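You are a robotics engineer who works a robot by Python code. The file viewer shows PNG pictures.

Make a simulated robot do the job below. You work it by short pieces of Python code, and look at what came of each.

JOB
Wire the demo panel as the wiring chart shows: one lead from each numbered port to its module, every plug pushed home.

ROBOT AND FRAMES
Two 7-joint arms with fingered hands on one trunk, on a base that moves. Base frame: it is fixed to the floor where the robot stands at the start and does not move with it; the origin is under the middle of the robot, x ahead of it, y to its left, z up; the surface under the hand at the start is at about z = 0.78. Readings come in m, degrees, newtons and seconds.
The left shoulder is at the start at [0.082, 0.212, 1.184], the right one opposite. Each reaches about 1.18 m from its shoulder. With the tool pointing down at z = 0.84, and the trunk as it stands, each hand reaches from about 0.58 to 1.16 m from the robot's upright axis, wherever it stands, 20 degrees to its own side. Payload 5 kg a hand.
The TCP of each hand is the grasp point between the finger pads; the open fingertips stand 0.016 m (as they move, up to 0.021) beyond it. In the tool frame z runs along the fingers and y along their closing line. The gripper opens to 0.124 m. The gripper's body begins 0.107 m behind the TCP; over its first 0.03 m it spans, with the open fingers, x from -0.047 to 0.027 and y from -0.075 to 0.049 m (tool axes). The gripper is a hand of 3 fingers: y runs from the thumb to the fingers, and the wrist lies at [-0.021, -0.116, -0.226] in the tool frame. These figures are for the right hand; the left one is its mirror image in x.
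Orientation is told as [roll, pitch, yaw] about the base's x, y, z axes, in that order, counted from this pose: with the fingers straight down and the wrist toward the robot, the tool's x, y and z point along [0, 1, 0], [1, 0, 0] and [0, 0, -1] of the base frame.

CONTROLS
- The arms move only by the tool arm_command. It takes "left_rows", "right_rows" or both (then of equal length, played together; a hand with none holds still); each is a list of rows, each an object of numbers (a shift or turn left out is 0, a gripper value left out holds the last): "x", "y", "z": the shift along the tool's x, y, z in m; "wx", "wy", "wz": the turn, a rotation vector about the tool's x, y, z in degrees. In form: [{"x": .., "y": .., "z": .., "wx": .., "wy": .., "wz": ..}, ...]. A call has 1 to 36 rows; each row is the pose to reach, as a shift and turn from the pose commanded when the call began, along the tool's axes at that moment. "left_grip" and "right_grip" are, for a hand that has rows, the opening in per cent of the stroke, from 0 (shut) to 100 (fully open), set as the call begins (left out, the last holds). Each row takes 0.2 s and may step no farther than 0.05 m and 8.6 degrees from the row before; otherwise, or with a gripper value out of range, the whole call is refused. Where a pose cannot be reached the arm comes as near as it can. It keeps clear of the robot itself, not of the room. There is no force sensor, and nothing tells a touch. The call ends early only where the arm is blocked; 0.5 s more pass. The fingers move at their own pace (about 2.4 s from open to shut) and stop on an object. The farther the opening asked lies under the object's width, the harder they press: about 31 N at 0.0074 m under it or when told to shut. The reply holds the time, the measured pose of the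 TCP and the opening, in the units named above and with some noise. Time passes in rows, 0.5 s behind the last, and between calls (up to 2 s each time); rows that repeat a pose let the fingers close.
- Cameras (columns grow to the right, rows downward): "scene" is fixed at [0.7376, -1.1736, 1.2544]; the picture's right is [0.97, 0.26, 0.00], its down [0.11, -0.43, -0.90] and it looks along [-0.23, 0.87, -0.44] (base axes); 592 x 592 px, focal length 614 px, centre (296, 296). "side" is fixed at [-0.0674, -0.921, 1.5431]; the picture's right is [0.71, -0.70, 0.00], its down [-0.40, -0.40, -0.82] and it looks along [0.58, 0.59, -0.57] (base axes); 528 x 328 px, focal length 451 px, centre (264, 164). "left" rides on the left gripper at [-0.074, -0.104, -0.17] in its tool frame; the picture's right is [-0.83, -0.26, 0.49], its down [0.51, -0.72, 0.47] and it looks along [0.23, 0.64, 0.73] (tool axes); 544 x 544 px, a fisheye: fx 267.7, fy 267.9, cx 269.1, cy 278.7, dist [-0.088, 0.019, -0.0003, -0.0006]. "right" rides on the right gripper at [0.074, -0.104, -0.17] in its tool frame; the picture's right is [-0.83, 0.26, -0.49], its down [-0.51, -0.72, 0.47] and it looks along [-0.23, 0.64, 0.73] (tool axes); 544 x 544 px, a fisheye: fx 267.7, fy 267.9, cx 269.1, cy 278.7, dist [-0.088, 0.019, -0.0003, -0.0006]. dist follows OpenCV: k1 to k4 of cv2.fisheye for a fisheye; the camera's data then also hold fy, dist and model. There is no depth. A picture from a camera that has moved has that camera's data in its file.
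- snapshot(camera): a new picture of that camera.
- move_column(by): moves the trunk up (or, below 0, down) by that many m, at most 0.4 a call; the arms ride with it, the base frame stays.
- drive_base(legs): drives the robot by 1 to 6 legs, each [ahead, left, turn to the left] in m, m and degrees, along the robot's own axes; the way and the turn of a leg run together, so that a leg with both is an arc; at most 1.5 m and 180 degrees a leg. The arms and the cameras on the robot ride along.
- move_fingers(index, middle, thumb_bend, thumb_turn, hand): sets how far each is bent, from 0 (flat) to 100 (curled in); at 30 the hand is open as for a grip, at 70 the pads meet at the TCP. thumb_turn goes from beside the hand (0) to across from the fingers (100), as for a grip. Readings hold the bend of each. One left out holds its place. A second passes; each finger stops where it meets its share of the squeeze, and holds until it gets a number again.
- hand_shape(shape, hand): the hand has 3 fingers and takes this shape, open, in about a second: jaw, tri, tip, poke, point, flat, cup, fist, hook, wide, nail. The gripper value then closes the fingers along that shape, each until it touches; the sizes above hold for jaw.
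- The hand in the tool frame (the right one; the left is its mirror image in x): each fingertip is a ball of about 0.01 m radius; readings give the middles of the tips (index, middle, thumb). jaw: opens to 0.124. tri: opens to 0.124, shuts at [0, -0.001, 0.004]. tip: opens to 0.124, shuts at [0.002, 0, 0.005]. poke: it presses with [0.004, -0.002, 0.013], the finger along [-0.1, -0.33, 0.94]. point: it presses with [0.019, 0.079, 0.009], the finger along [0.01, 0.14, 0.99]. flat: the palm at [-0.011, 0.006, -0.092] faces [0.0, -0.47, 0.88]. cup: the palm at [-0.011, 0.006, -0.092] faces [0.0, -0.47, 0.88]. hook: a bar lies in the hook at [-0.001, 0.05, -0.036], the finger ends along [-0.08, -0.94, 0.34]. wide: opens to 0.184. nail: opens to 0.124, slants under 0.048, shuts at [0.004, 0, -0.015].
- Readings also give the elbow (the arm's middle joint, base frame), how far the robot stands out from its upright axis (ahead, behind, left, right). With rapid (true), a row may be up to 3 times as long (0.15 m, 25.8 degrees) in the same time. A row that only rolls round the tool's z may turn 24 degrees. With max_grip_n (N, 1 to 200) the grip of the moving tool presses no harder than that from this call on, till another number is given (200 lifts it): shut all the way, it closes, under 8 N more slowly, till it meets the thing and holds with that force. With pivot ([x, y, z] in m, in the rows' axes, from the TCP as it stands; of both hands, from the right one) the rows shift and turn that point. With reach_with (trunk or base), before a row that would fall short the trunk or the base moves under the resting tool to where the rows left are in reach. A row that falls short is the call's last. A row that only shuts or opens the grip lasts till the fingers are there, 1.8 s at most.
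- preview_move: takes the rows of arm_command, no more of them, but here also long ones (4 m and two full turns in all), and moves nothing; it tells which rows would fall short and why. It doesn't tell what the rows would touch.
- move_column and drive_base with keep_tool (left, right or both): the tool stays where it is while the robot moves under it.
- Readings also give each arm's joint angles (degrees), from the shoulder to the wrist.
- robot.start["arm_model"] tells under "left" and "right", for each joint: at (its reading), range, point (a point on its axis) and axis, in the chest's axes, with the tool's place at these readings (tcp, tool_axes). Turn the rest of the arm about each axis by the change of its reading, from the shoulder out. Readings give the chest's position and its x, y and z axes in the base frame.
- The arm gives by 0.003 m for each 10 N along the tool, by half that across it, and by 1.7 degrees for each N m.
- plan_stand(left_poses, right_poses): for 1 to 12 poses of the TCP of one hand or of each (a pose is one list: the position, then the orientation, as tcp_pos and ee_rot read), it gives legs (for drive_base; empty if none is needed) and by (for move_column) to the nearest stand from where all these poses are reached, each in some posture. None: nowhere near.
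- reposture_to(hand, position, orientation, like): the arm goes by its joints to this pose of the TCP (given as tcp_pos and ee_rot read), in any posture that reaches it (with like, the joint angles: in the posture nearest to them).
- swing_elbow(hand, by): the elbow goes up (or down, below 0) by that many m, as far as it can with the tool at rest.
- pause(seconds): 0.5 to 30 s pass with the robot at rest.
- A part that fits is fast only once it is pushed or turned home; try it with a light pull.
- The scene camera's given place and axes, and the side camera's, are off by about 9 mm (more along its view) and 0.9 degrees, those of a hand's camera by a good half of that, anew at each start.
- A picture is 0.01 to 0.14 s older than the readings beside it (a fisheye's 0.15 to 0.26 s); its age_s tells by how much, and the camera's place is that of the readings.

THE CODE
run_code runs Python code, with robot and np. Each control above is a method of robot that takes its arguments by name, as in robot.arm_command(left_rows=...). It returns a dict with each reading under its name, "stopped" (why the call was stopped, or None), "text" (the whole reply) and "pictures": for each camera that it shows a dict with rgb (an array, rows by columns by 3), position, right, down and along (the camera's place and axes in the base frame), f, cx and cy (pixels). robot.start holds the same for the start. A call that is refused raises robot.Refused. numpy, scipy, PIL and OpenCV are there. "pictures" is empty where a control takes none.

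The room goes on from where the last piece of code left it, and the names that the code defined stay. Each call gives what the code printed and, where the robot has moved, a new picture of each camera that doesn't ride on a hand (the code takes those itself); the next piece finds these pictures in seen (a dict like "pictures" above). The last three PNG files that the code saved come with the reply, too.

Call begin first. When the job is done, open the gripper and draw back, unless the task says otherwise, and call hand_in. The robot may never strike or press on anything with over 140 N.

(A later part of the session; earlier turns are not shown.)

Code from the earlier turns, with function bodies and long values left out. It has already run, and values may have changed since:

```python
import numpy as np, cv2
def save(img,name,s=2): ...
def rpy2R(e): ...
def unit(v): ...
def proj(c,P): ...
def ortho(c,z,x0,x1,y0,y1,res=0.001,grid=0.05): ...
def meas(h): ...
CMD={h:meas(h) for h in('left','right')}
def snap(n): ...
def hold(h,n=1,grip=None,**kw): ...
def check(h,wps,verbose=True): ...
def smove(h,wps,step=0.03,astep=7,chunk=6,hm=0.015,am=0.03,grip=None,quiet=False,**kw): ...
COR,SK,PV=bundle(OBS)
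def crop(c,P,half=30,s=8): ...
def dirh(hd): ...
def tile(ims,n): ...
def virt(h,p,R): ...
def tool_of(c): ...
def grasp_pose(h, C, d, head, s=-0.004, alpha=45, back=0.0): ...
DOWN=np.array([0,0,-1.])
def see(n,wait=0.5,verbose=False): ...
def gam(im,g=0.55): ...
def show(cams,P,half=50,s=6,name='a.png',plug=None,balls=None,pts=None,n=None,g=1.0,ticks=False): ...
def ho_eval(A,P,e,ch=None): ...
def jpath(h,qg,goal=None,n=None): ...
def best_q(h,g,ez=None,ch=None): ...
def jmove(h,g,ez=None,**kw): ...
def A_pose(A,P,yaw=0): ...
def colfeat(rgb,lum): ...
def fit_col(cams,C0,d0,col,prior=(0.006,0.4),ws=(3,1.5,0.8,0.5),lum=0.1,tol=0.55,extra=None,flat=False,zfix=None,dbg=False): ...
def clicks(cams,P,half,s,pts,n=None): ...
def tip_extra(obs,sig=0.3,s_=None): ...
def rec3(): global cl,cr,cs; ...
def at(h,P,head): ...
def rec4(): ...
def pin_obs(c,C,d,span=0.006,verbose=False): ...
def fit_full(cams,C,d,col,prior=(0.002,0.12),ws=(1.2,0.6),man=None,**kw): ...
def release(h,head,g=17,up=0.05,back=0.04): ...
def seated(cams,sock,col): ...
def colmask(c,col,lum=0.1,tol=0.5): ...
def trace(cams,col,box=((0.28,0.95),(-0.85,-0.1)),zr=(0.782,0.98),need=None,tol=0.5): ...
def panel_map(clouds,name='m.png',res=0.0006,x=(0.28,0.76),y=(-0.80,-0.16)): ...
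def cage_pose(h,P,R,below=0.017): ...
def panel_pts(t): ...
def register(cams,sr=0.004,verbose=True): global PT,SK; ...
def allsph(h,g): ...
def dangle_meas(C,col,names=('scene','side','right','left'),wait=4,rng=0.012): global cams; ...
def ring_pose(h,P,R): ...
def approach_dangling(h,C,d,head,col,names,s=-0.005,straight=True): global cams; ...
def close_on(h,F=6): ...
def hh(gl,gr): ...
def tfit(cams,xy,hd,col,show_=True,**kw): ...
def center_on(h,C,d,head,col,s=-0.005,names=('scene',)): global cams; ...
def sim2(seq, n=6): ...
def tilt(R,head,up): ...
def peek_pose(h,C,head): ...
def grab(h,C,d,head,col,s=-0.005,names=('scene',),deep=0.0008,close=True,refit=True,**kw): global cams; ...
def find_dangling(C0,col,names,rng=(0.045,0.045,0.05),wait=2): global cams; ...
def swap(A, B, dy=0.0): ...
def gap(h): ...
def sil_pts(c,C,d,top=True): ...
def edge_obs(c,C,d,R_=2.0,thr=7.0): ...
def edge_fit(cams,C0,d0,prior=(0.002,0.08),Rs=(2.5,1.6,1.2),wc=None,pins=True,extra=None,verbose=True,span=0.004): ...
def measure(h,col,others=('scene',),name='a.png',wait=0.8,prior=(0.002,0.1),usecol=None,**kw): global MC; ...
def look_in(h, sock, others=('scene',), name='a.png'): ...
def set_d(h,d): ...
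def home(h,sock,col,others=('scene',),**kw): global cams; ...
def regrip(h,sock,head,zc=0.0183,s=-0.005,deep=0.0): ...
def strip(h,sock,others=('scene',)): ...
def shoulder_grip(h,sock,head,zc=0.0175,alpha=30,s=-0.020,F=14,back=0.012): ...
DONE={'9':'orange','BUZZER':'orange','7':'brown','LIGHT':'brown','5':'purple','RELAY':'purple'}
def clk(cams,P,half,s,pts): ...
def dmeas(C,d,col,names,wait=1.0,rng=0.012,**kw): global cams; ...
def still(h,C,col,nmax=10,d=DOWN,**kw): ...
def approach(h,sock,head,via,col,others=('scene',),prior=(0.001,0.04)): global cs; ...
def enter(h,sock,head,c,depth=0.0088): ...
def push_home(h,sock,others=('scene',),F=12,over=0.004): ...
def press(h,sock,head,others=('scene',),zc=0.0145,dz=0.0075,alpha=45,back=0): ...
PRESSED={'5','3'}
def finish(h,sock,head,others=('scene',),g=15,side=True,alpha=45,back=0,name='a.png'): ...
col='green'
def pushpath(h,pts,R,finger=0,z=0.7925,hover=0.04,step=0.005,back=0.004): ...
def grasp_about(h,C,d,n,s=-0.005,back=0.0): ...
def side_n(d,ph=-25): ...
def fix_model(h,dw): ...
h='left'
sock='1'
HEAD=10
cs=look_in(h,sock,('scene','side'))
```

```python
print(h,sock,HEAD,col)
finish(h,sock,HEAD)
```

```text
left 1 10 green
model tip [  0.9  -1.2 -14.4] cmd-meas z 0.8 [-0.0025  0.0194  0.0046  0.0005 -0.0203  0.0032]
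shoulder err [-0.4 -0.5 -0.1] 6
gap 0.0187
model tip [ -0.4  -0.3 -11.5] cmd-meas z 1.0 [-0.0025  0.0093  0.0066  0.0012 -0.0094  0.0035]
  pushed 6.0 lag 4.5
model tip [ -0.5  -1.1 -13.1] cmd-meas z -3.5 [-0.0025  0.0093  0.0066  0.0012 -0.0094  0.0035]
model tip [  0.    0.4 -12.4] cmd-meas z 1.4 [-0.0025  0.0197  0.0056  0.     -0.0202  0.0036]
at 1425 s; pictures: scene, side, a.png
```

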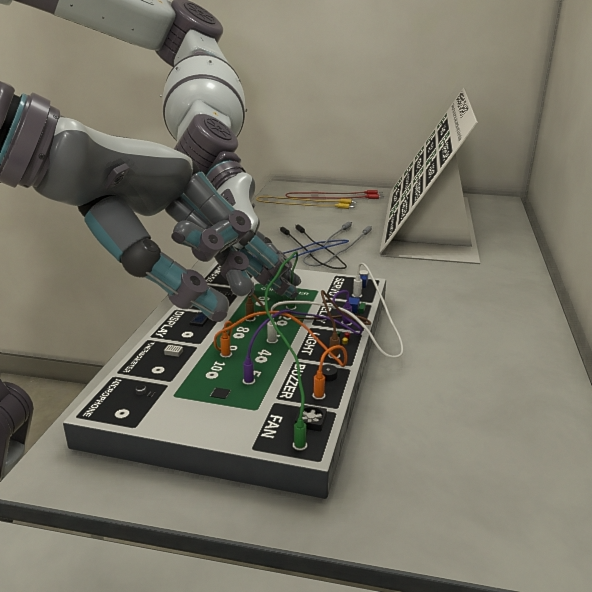

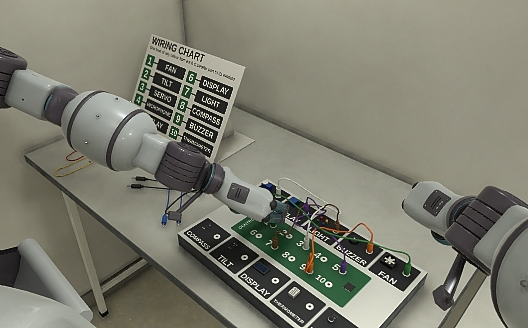

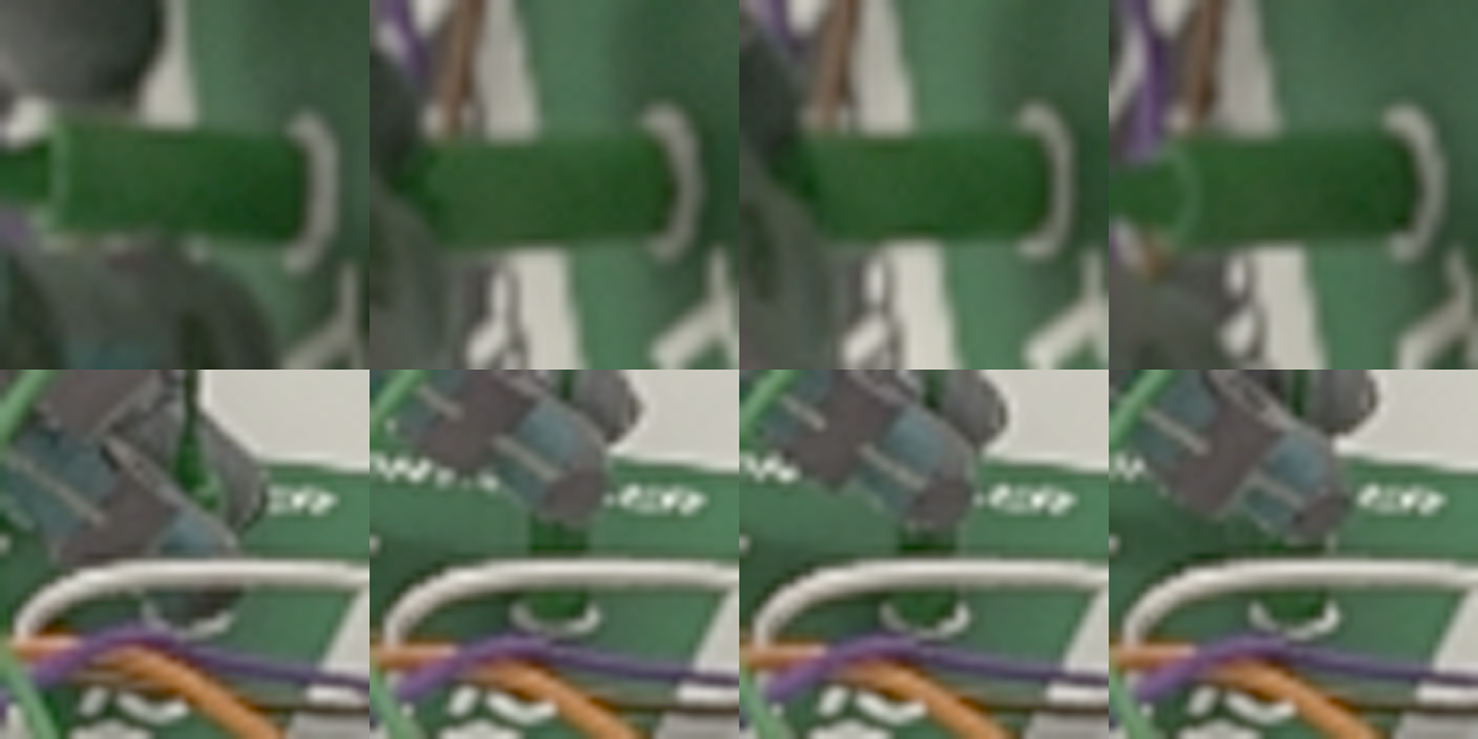

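```python
DONE['1']='green'
try: PRESSED.add('1')
except AttributeError: PRESSED.append('1')
release(h,HEAD,g=15,up=0.04,back=0.04)
print(meas('left')[0], meas('right')[0])
c=see('left',0.5)
save(c['rgb'],'a.png',2)
```

```text
[ 0.4601 -0.3883  0.9006] [ 0.5479 -0.7417  1.0252]
at 1428 s; pictures: scene, side, a.png
```

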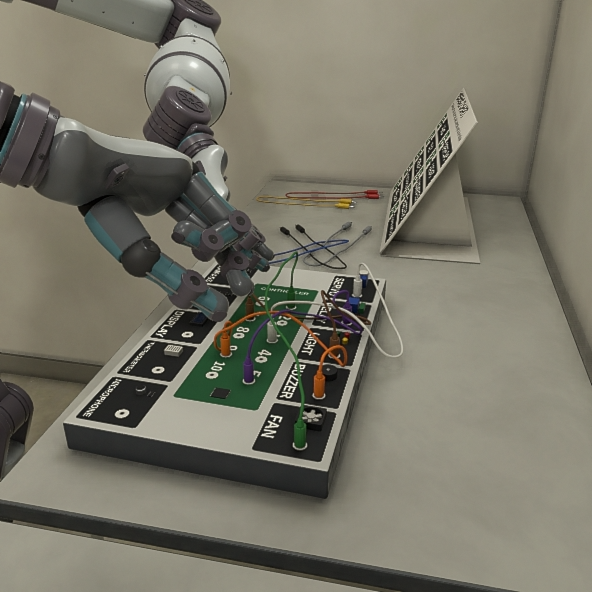

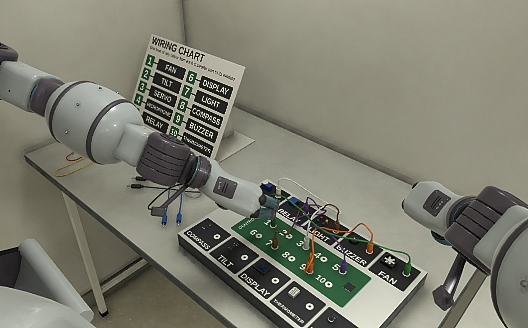

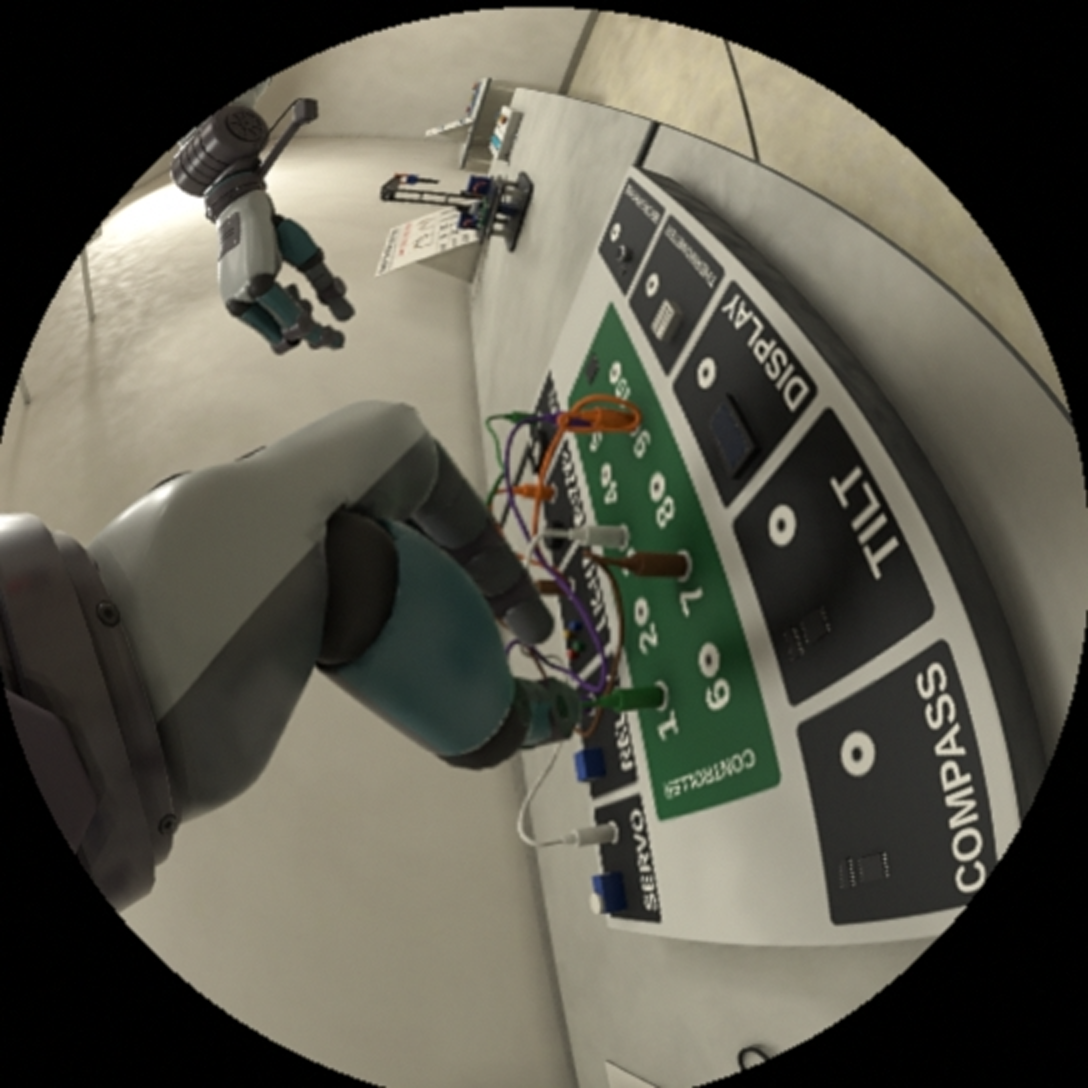

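```python
p,R=CMD['left']
smove('left',[(p+[-0.04,0,0.005],R)],step=0.01,quiet=True)
c=see('left',0.6); print(c.get('nr'),c['position'])
cs_=see('scene',0)
ims=[]
L=['1','3','7','9','5','RELAY','LIGHT','BUZZER']
for k in L: ims.append(gam(crop(c,SK[k]+[0,0,0.012],18,6)[0],0.6))
for k in L: ims.append(gam(crop(cs_,SK[k]+[0,0,0.012],18,6)[0],0.6))
save(tile(ims,8),'a.png',1)
save(c['rgb'],'b.png',2)
```

```text
6 [ 0.2287 -0.313   0.9717]
at 1430 s; pictures: scene, side, a.png, b.png
```

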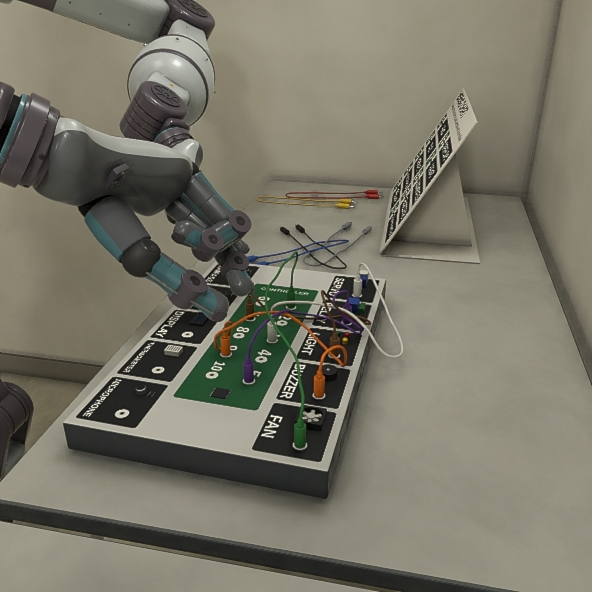

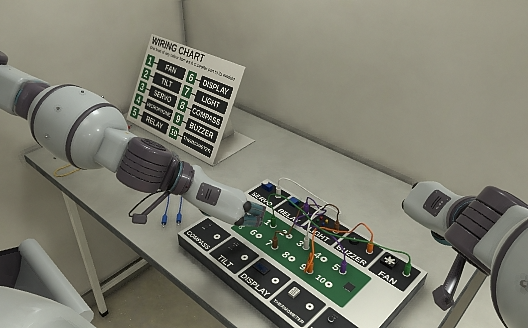

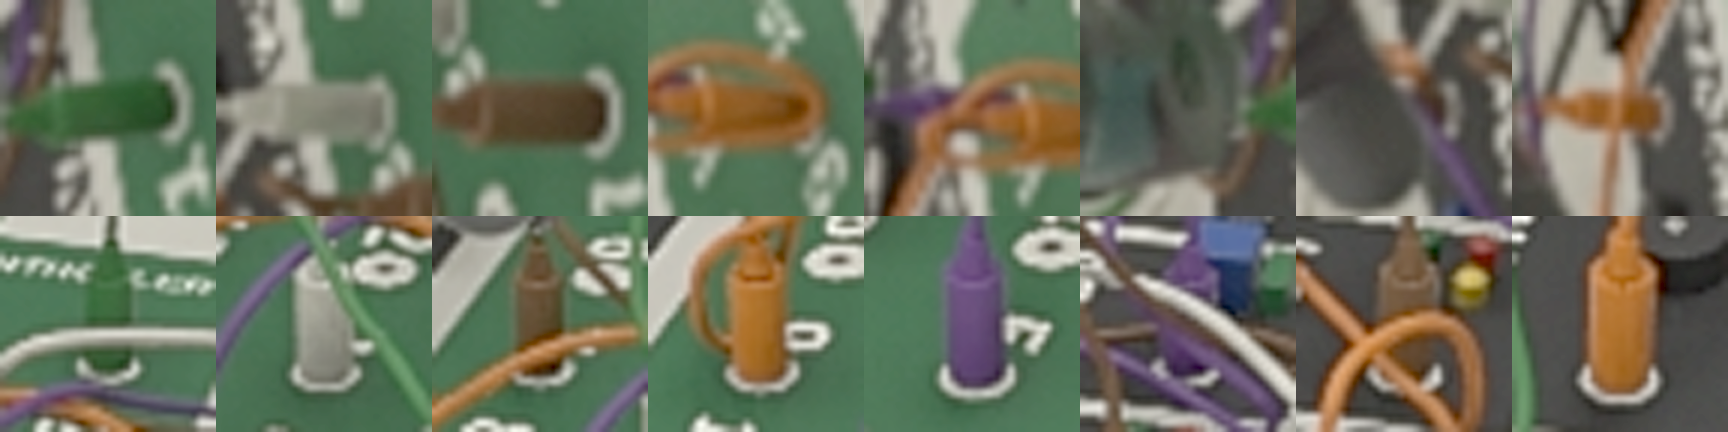

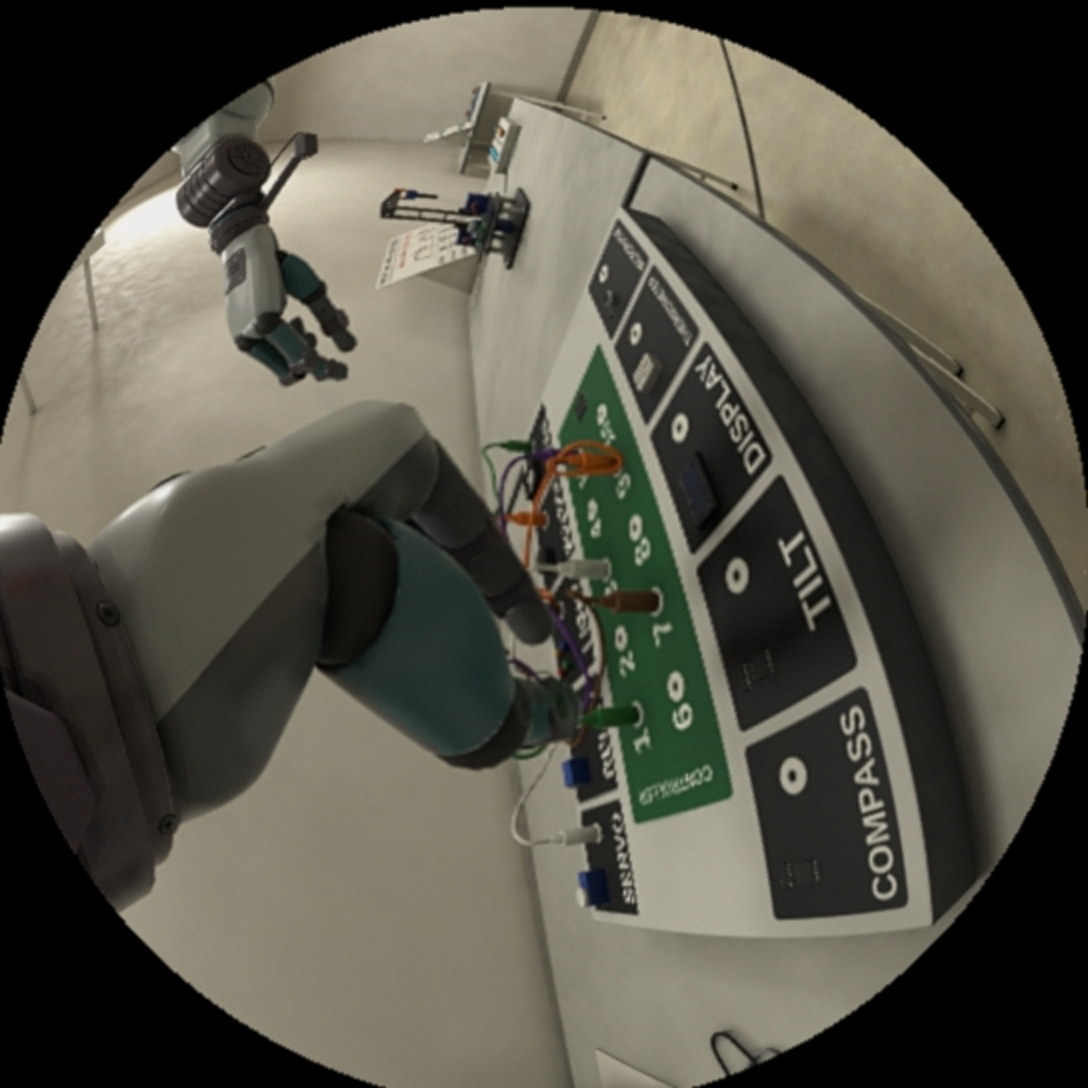

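```python
h='left'; sock='7'; HEAD=10
g=grasp_pose(h,SK[sock]+[0,0,0.0145],DOWN,HEAD,s=-0.02,alpha=45)
print(g[0])
hold(h,1,17,max_grip_n=6)
ok=smove(h,[(g[0]-dirh(HEAD)*0.04+[0,0,0.03],g[1]),(g[0]-dirh(HEAD)*0.025+[0,0,0.005],g[1])],step=0.01,hm=0.003,quiet=True)
print(ok)
c=see(h,0.6); print((g[0]-tool_of(c)[0]).round(4))
show([c,see('scene',0)],SK[sock]+[0,0,0.02],half=60,s=5)
```

```text
[ 0.452  -0.4318  0.8617]
True
[ 0.0248  0.0036 -0.0053]
at 1433 s; pictures: scene, side, a.png
```

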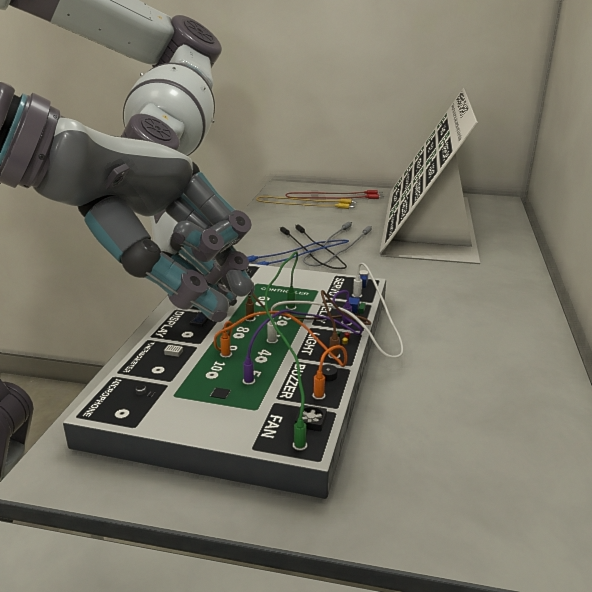

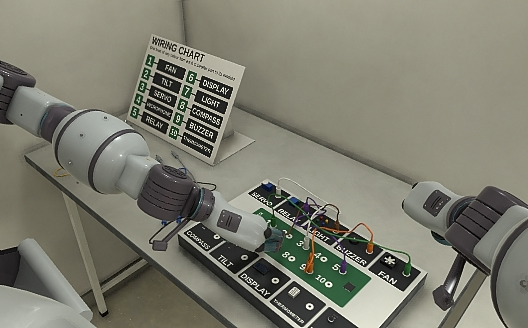

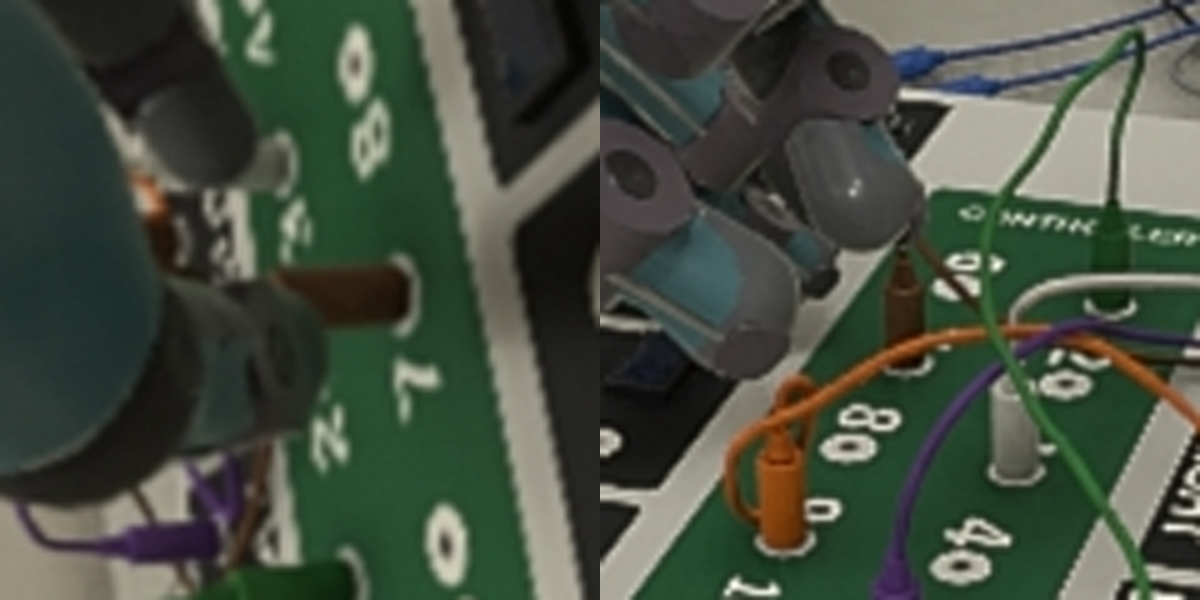

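```python
finish(h,sock,HEAD,side=False,back=0.012)
```

```text
model tip [-25.3  -4.1  -6.8] cmd-meas z -0.5 [-0.0023  0.0189  0.0045  0.0005 -0.0188  0.0026]
shoulder err [-0.   0.2  0.2] 6
gap 0.0188
model tip [ -0.3   0.3 -11.5] cmd-meas z 0.4 [-0.0033  0.0103  0.0062  0.     -0.0085  0.0045]
  pushed 6.0 lag 6.1
model tip [ -0.   -0.2 -13. ] cmd-meas z -4.1 [-0.0033  0.0103  0.0062  0.0008 -0.0095  0.0037]
model tip [  0.3   0.3 -10.6] cmd-meas z 0.5 [-0.0018  0.0193  0.0056 -0.0005 -0.0213  0.0042]
at 1447 s; pictures: scene, side, a.png
```

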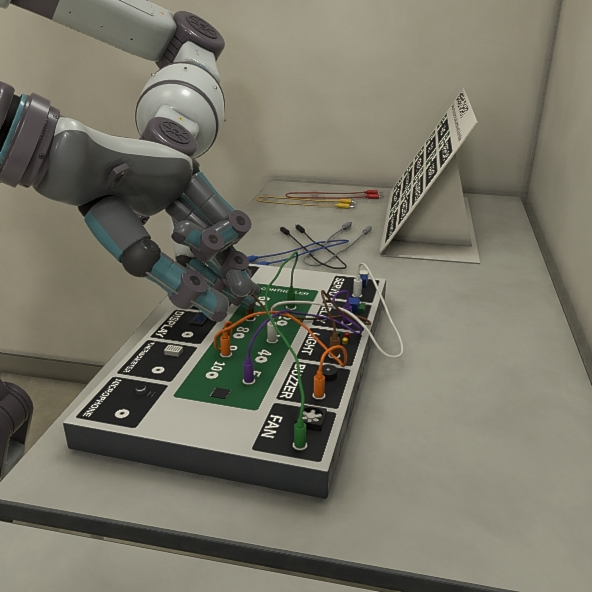

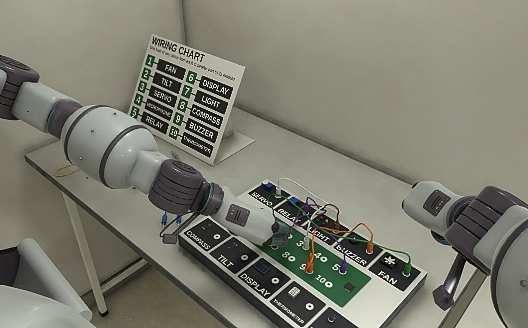

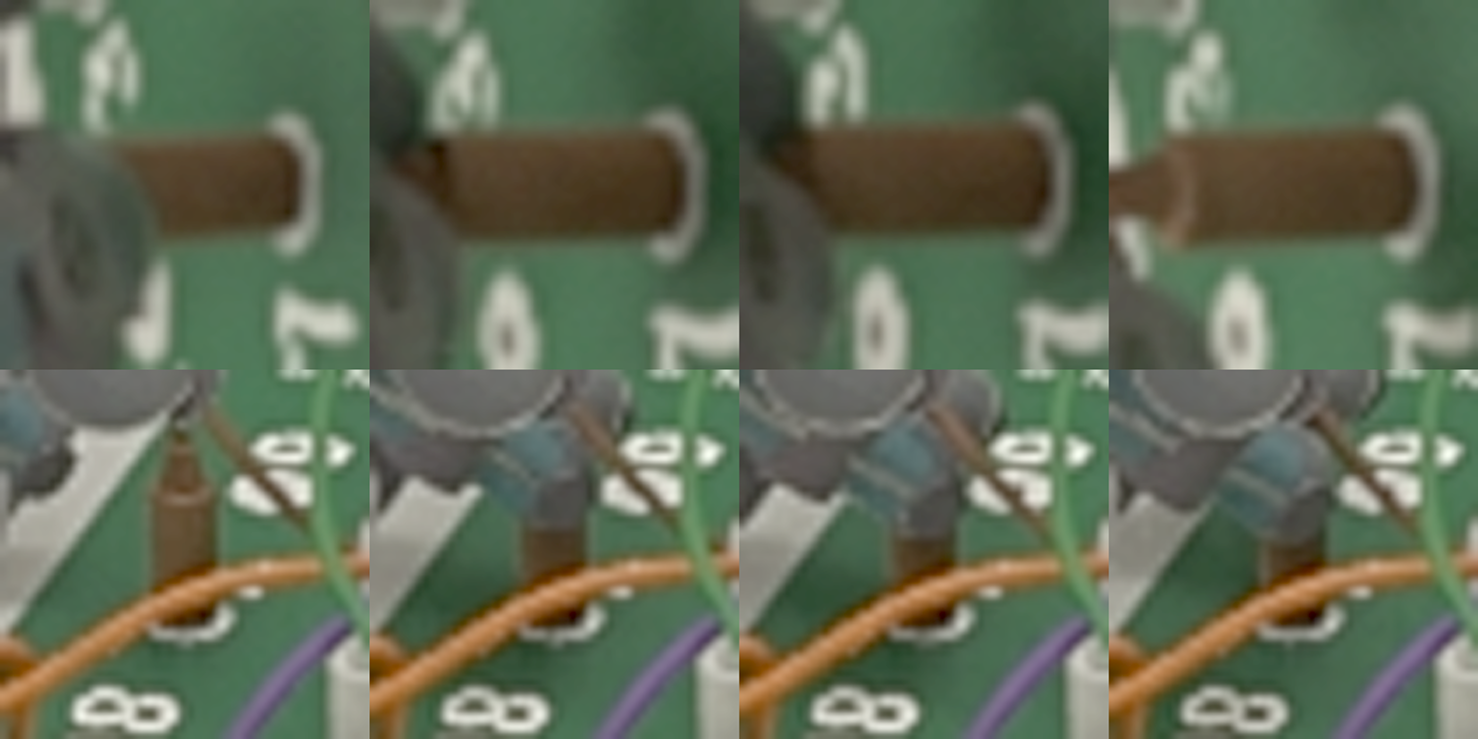

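```python
try: PRESSED.add('7')
except AttributeError: PRESSED.append('7')
release(h,HEAD,g=15,up=0.03,back=0.05)
sock='9'
g=grasp_pose(h,SK[sock]+[0,0,0.0145],DOWN,HEAD,s=-0.02,alpha=45)
ok=smove(h,[(g[0]-dirh(HEAD)*0.06+[0,0,0.03],g[1]),(g[0]-dirh(HEAD)*0.04+[0,0,0.012],g[1])],step=0.012,hm=0.003,quiet=True)
print(ok)
c=see(h,0.6); print((g[0]-tool_of(c)[0]).round(4))
show([c,see('scene',0),see('right',0)],SK[sock]+[0,0,0.02],half=45,s=6)
save(c['rgb'],'b.png',2)
```

```text
True
[ 0.0408  0.007  -0.011 ]
at 1453 s; pictures: scene, side, a.png, b.png
```

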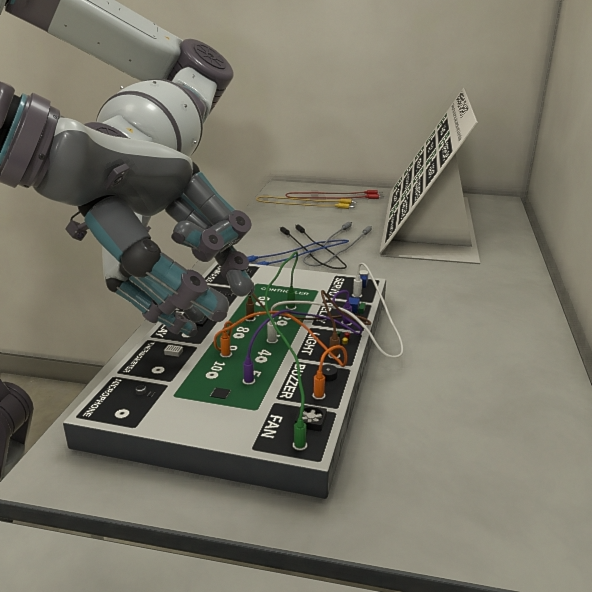

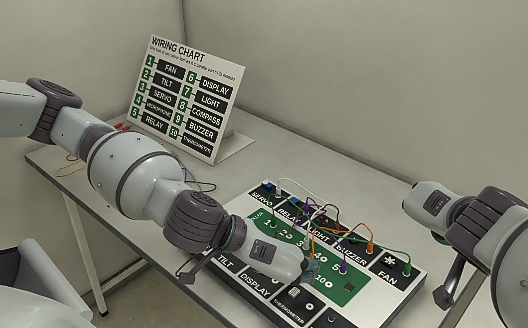

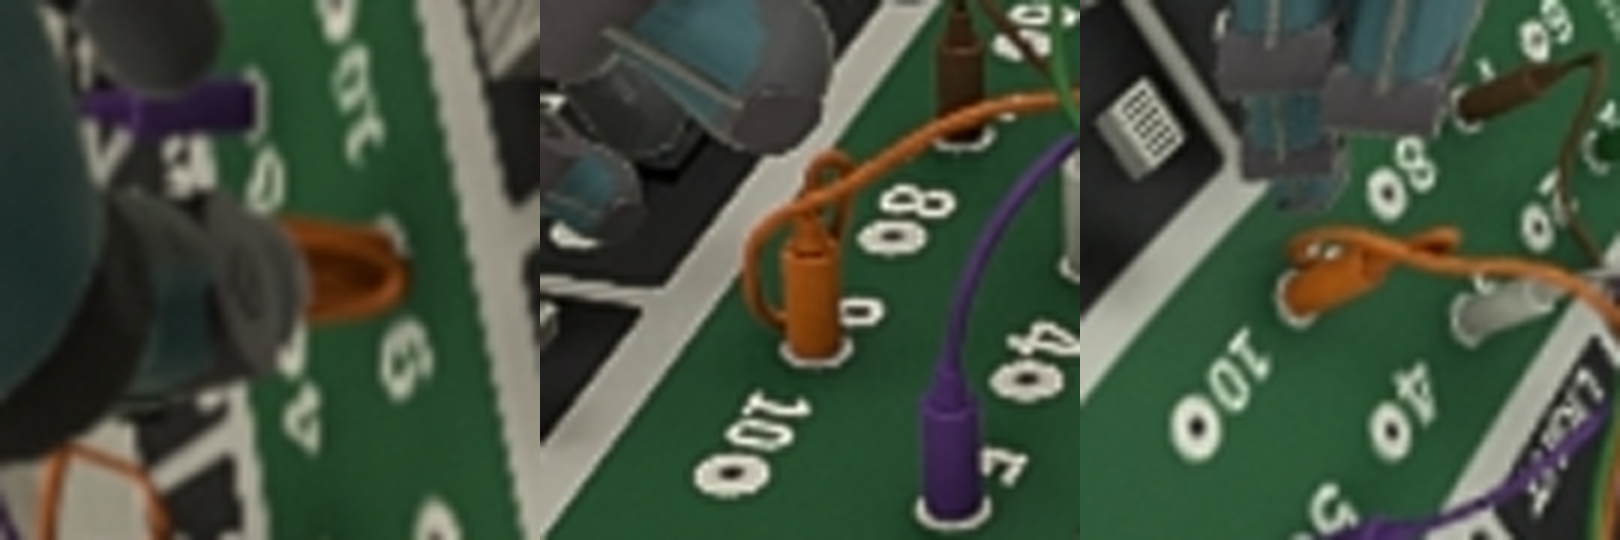

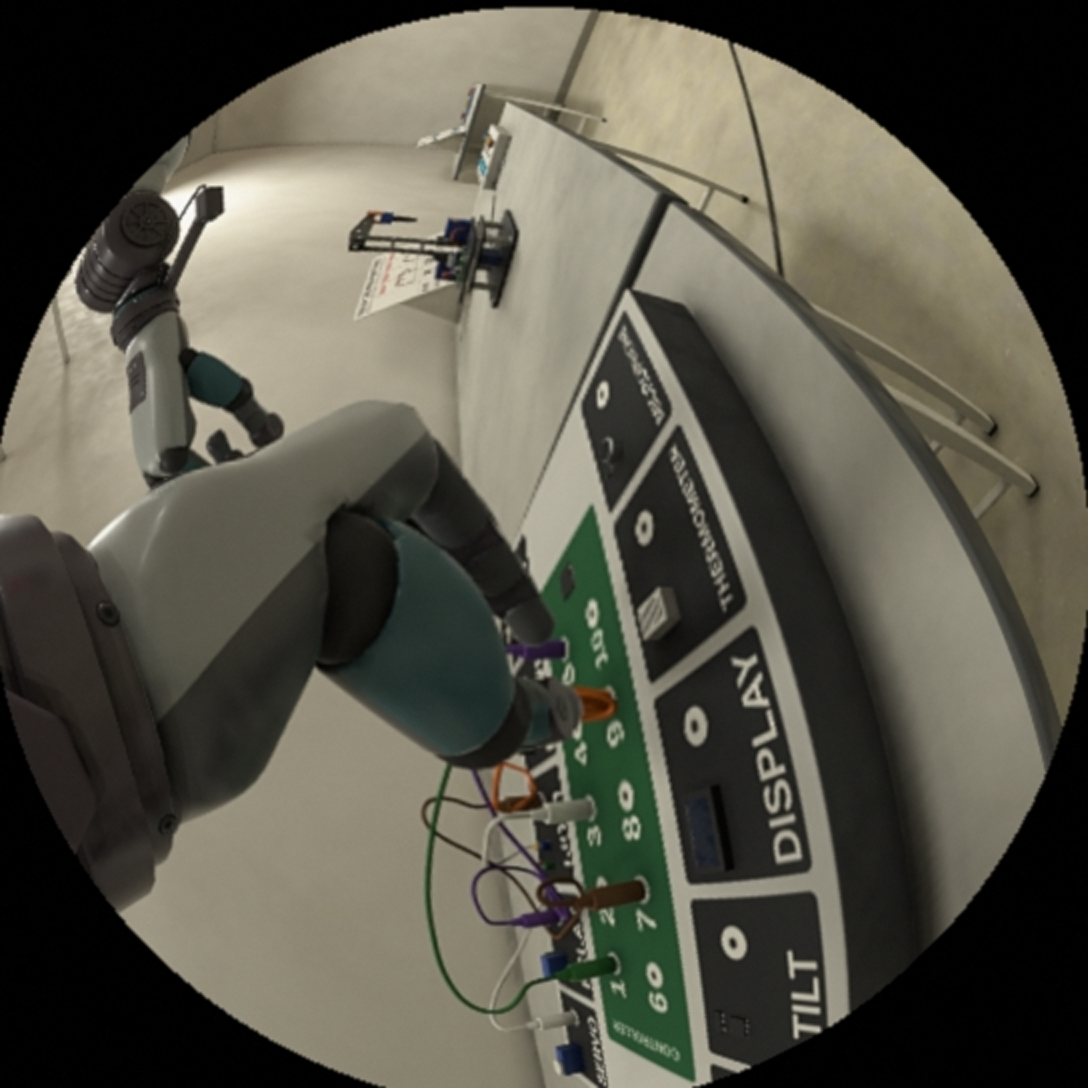

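```python
def avg(n,N=6):
    c=see(n,0); acc=c['rgb'].astype(float)
    for i in range(N-1): acc+=snap(n)['rgb']
    c=dict(c); c['rgb']=np.clip(acc/N,0,255).astype(np.uint8); return c
def vrect(c,P,w=0.012,z0=-0.008,z1=0.040,res=0.0001):
    # vertical plane through P facing the camera
    v=np.array(c['position'])-P; v[2]=0; v=unit(v); u=np.cross([0,0,1],v)
    xs=np.arange(-w,w,res); zs=np.arange(z1,z0,-res)
    X,Z=np.meshgrid(xs,zs); Pw=P+X[...,None]*u+Z[...,None]*np.array([0,0,1.])
    uv=proj(c,Pw.reshape(-1,3)).reshape(*X.shape,2).astype(np.float32)
    im=cv2.remap(c['rgb'],uv[...,0],uv[...,1],cv2.INTER_CUBIC); im=gam(im,0.7)
    for z in np.arange(0,z1,0.005):
        r=int((z1-z)/res); cv2.line(im,(0,r),(14,r),(255,255,0),1); cv2.line(im,(im.shape[1]-14,r),(im.shape[1],r),(255,255,0),1)
    return im
cs_=avg('scene'); cr=avg('right')
L=['3','5','9','BUZZER','FAN','LIGHT','7']
save(np.vstack([np.hstack([vrect(k,SK[s]) for s in L]) for k in (cs_,cr)]),'a.png',1)
```

```text
at 1453 s; pictures: a.png
```

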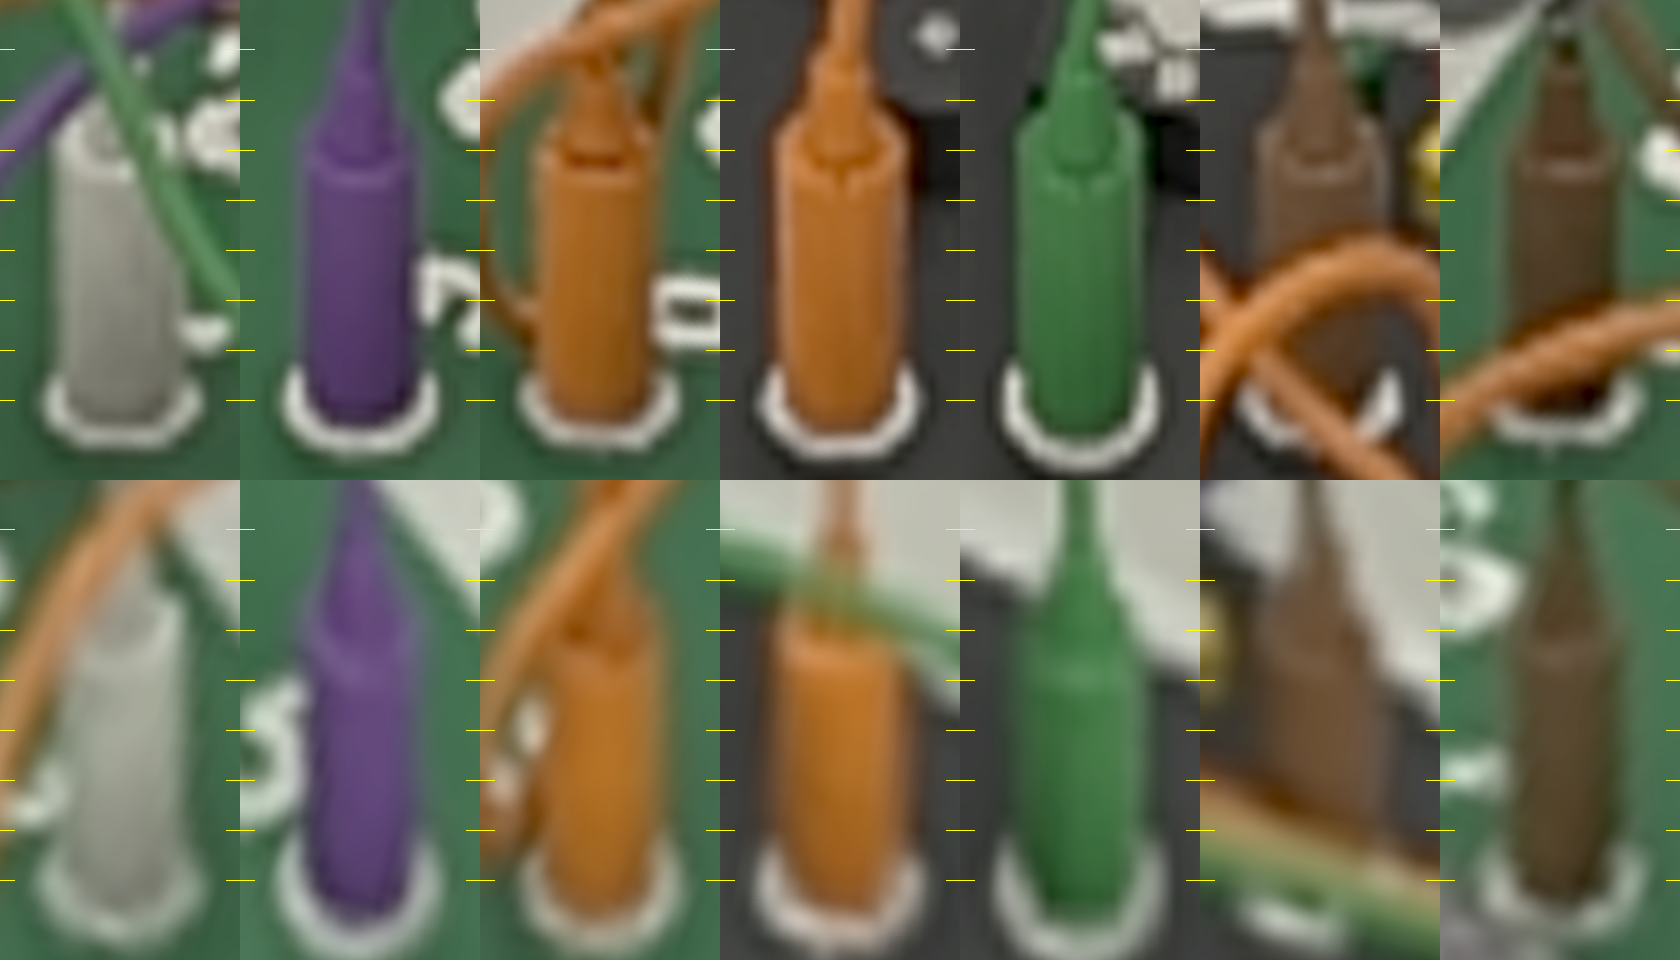

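```python
p,R=CMD['left']
ok=smove('left',[(p+[-0.02,0,0.06],R),(np.array([0.42,-0.42,1.02]),R)],step=0.025,quiet=True); print(ok)
g=(np.array([0.50,-0.12,1.00]),R)
print(check('left',[g]))
ok=smove('left',[g],step=0.03,quiet=True); print(ok)
c=see('left',0.6); print(c['position'],c.get('nr'))
save(c['rgb'],'b.png',2)
save(ortho(c,0.783,0.28,0.68,-0.25,0.2,res=0.0005),'a.png',1)
```

```text
True
{'hand': (0.17, 'panel'), 'arm': (0.149, 'lwall'), 'aa': 0.22, 'ok': True, 'q': array([ 107.,   81., -109.,  117.,   79.,  -12.,  -54.])}
{'hand': (0.17, 'panel'), 'arm': (0.149, 'lwall'), 'aa': 0.22, 'ok': True, 'q': array([ 107.,   81., -109.,  117.,   79.,  -12.,  -54.])}
True
[ 0.3079 -0.0456  1.0623] 3
at 1459 s; pictures: scene, side, b.png, a.png
```

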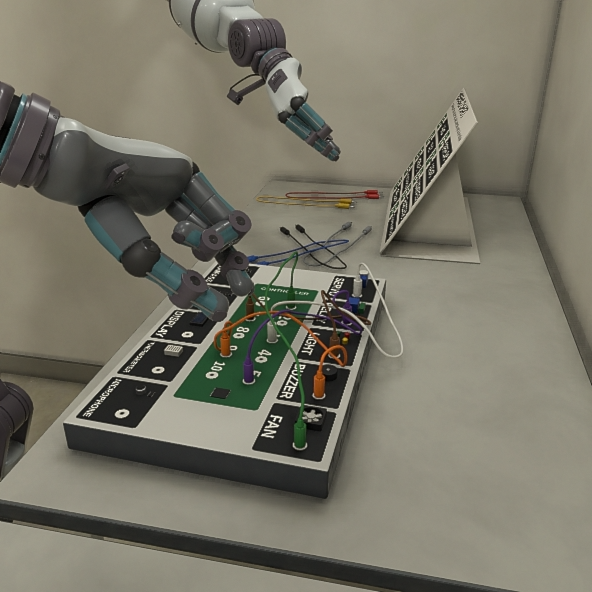

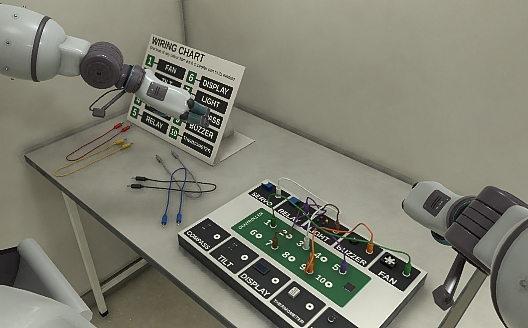

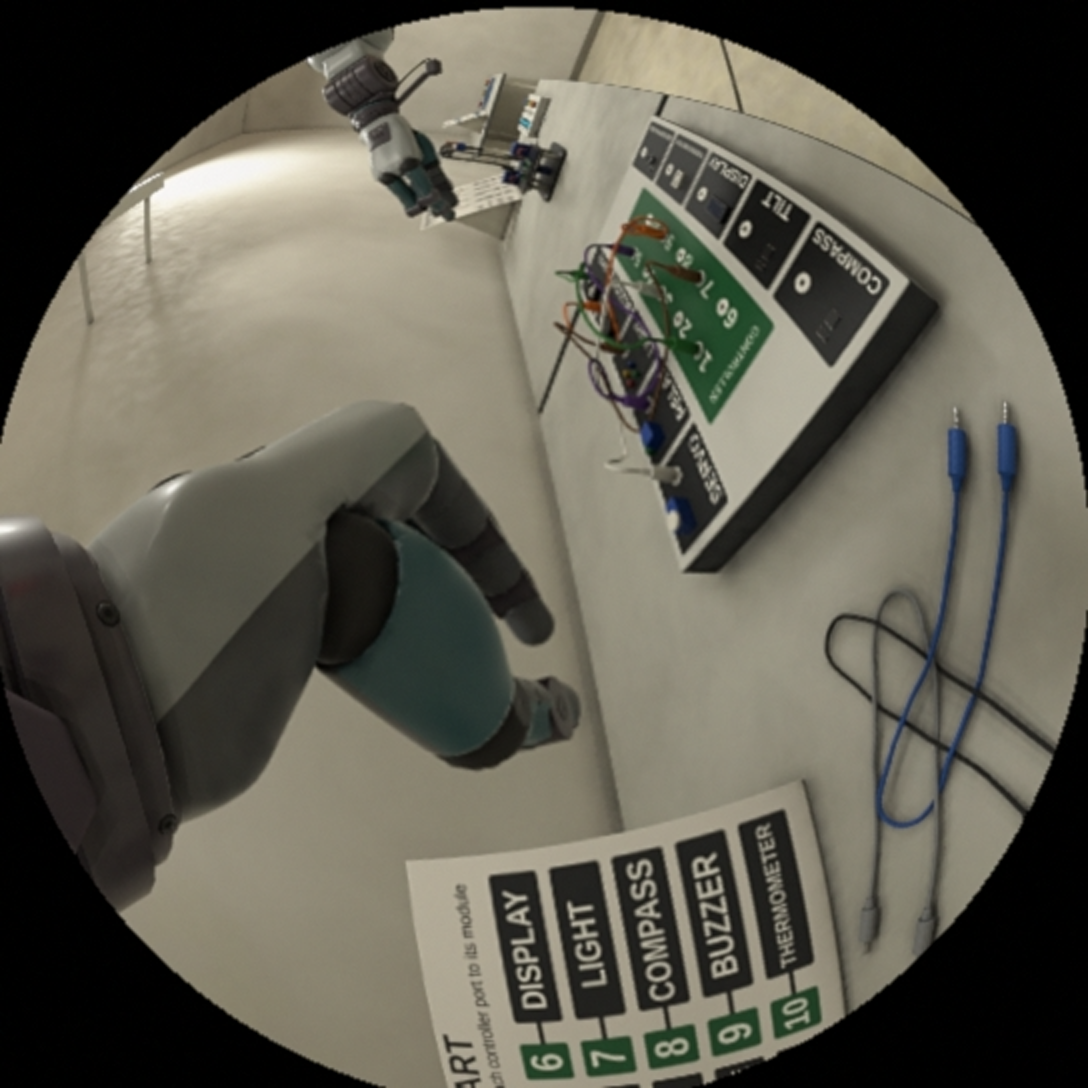

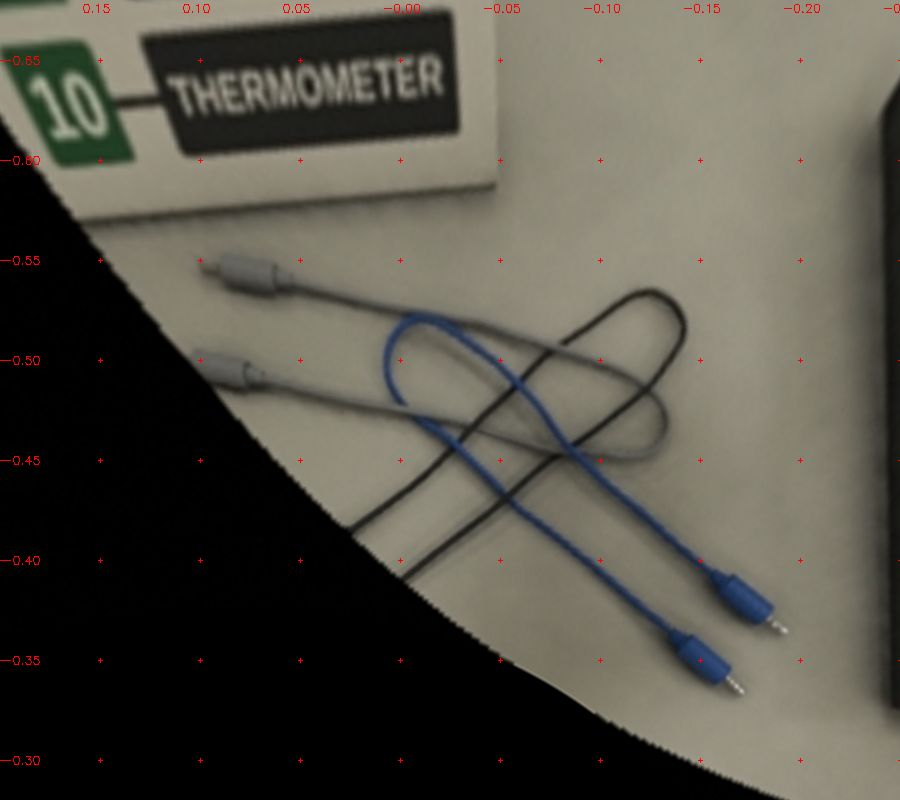

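```python
print(meas('left')[0], tool_of(c)[0])
p,R=CMD['left']
# tilt the hand so the camera looks down on the leads
g=(np.array([0.45,-0.04,0.86]),rpy2R([0,0,0]))
for e in ([0,0,0],[0,-20,0],[0,-20,-30],[0,0,-30],[0,0,-60]):
    g=(np.array([0.47,-0.10,0.88]),rpy2R(e)); v=virt('left',*g)
    print(e, v['position'].round(3), proj(v,np.array([[0.47,-0.05,0.783],[0.38,-0.16,0.783],[0.5,0.09,0.783],[0.39,0.05,0.783]])).round(0).tolist(), check('left',[g],verbose=False))
```

```text
[ 0.498  -0.1192  0.9971] [ 0.4997 -0.1194  0.9973]
[0, 0, 0] [ 0.365 -0.169  1.055] [[273.0, 374.0], [392.0, 402.0], [186.0, 389.0], [223.0, 455.0]] {'hand': (0.105, 'panel'), 'arm': (0.15, 'lwall'), 'aa': 0.459, 'ok': True, 'q': array([ 83.,  73., -89., 114.,  40., -49.,  61.])}
[0, -20, 0] [ 0.311 -0.169  1.009] [[278.0, 399.0], [401.0, 427.0], [192.0, 411.0], [211.0, 476.0]] {'hand': (0.108, 'panel'), 'arm': (0.149, 'lwall'), 'aa': 0.461, 'ok': True, 'q': array([ 58.,  76., -71., 119.,   2., -43.,  84.])}
[0, -20, -30] [ 0.298 -0.08   1.009] [[286.0, 416.0], [420.0, 371.0], [194.0, 471.0], [258.0, 521.0]] {'hand': (0.103, 'panel'), 'arm': (0.15, 'lwall'), 'aa': 0.462, 'ok': True, 'q': array([ 74.,  79., -87., 109.,  47.,  -8.,  27.])}
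[0, 0, -30] [ 0.345 -0.107  1.055] [[284.0, 391.0], [407.0, 350.0], [205.0, 451.0], [278.0, 492.0]] {'hand': (0.085, 'panel'), 'arm': (0.151, 'lwall'), 'aa': 0.459, 'ok': True, 'q': array([  97.,   74., -104.,  107.,   71.,  -30.,   11.])}
[0, 0, -60] [ 0.358 -0.044  1.055] [[303.0, 399.0], [392.0, 303.0], [256.0, 499.0], [356.0, 491.0]] {'hand': (0.072, 'panel'), 'arm': (0.153, 'lwall'), 'aa': 0.457, 'ok': True, 'q': array([ 102.,   70., -110.,   98.,  116.,  -36.,  -51.])}
at 1459 s; pictures: none, as the robot has not moved
```

```python
g=(np.array([0.49,-0.09,0.85]),rpy2R([0,-5,-30]))
ok=smove('left',[(np.array([0.49,-0.10,0.95]),g[1]),g],step=0.03,quiet=True); print(ok)
c=see('left',0.6); print(c['position'],c.get('nr'), meas('left')[0]-tool_of(c)[0])
save(c['rgb'],'b.png',2)
save(gam(ortho(c,0.784,0.30,0.60,-0.22,0.14,res=0.0003),0.8),'a.png',1)
```

```text
True
[ 0.3519 -0.09    1.0134] 4 [-0.0013  0.0004  0.0005]
at 1463 s; pictures: scene, side, b.png, a.png
```

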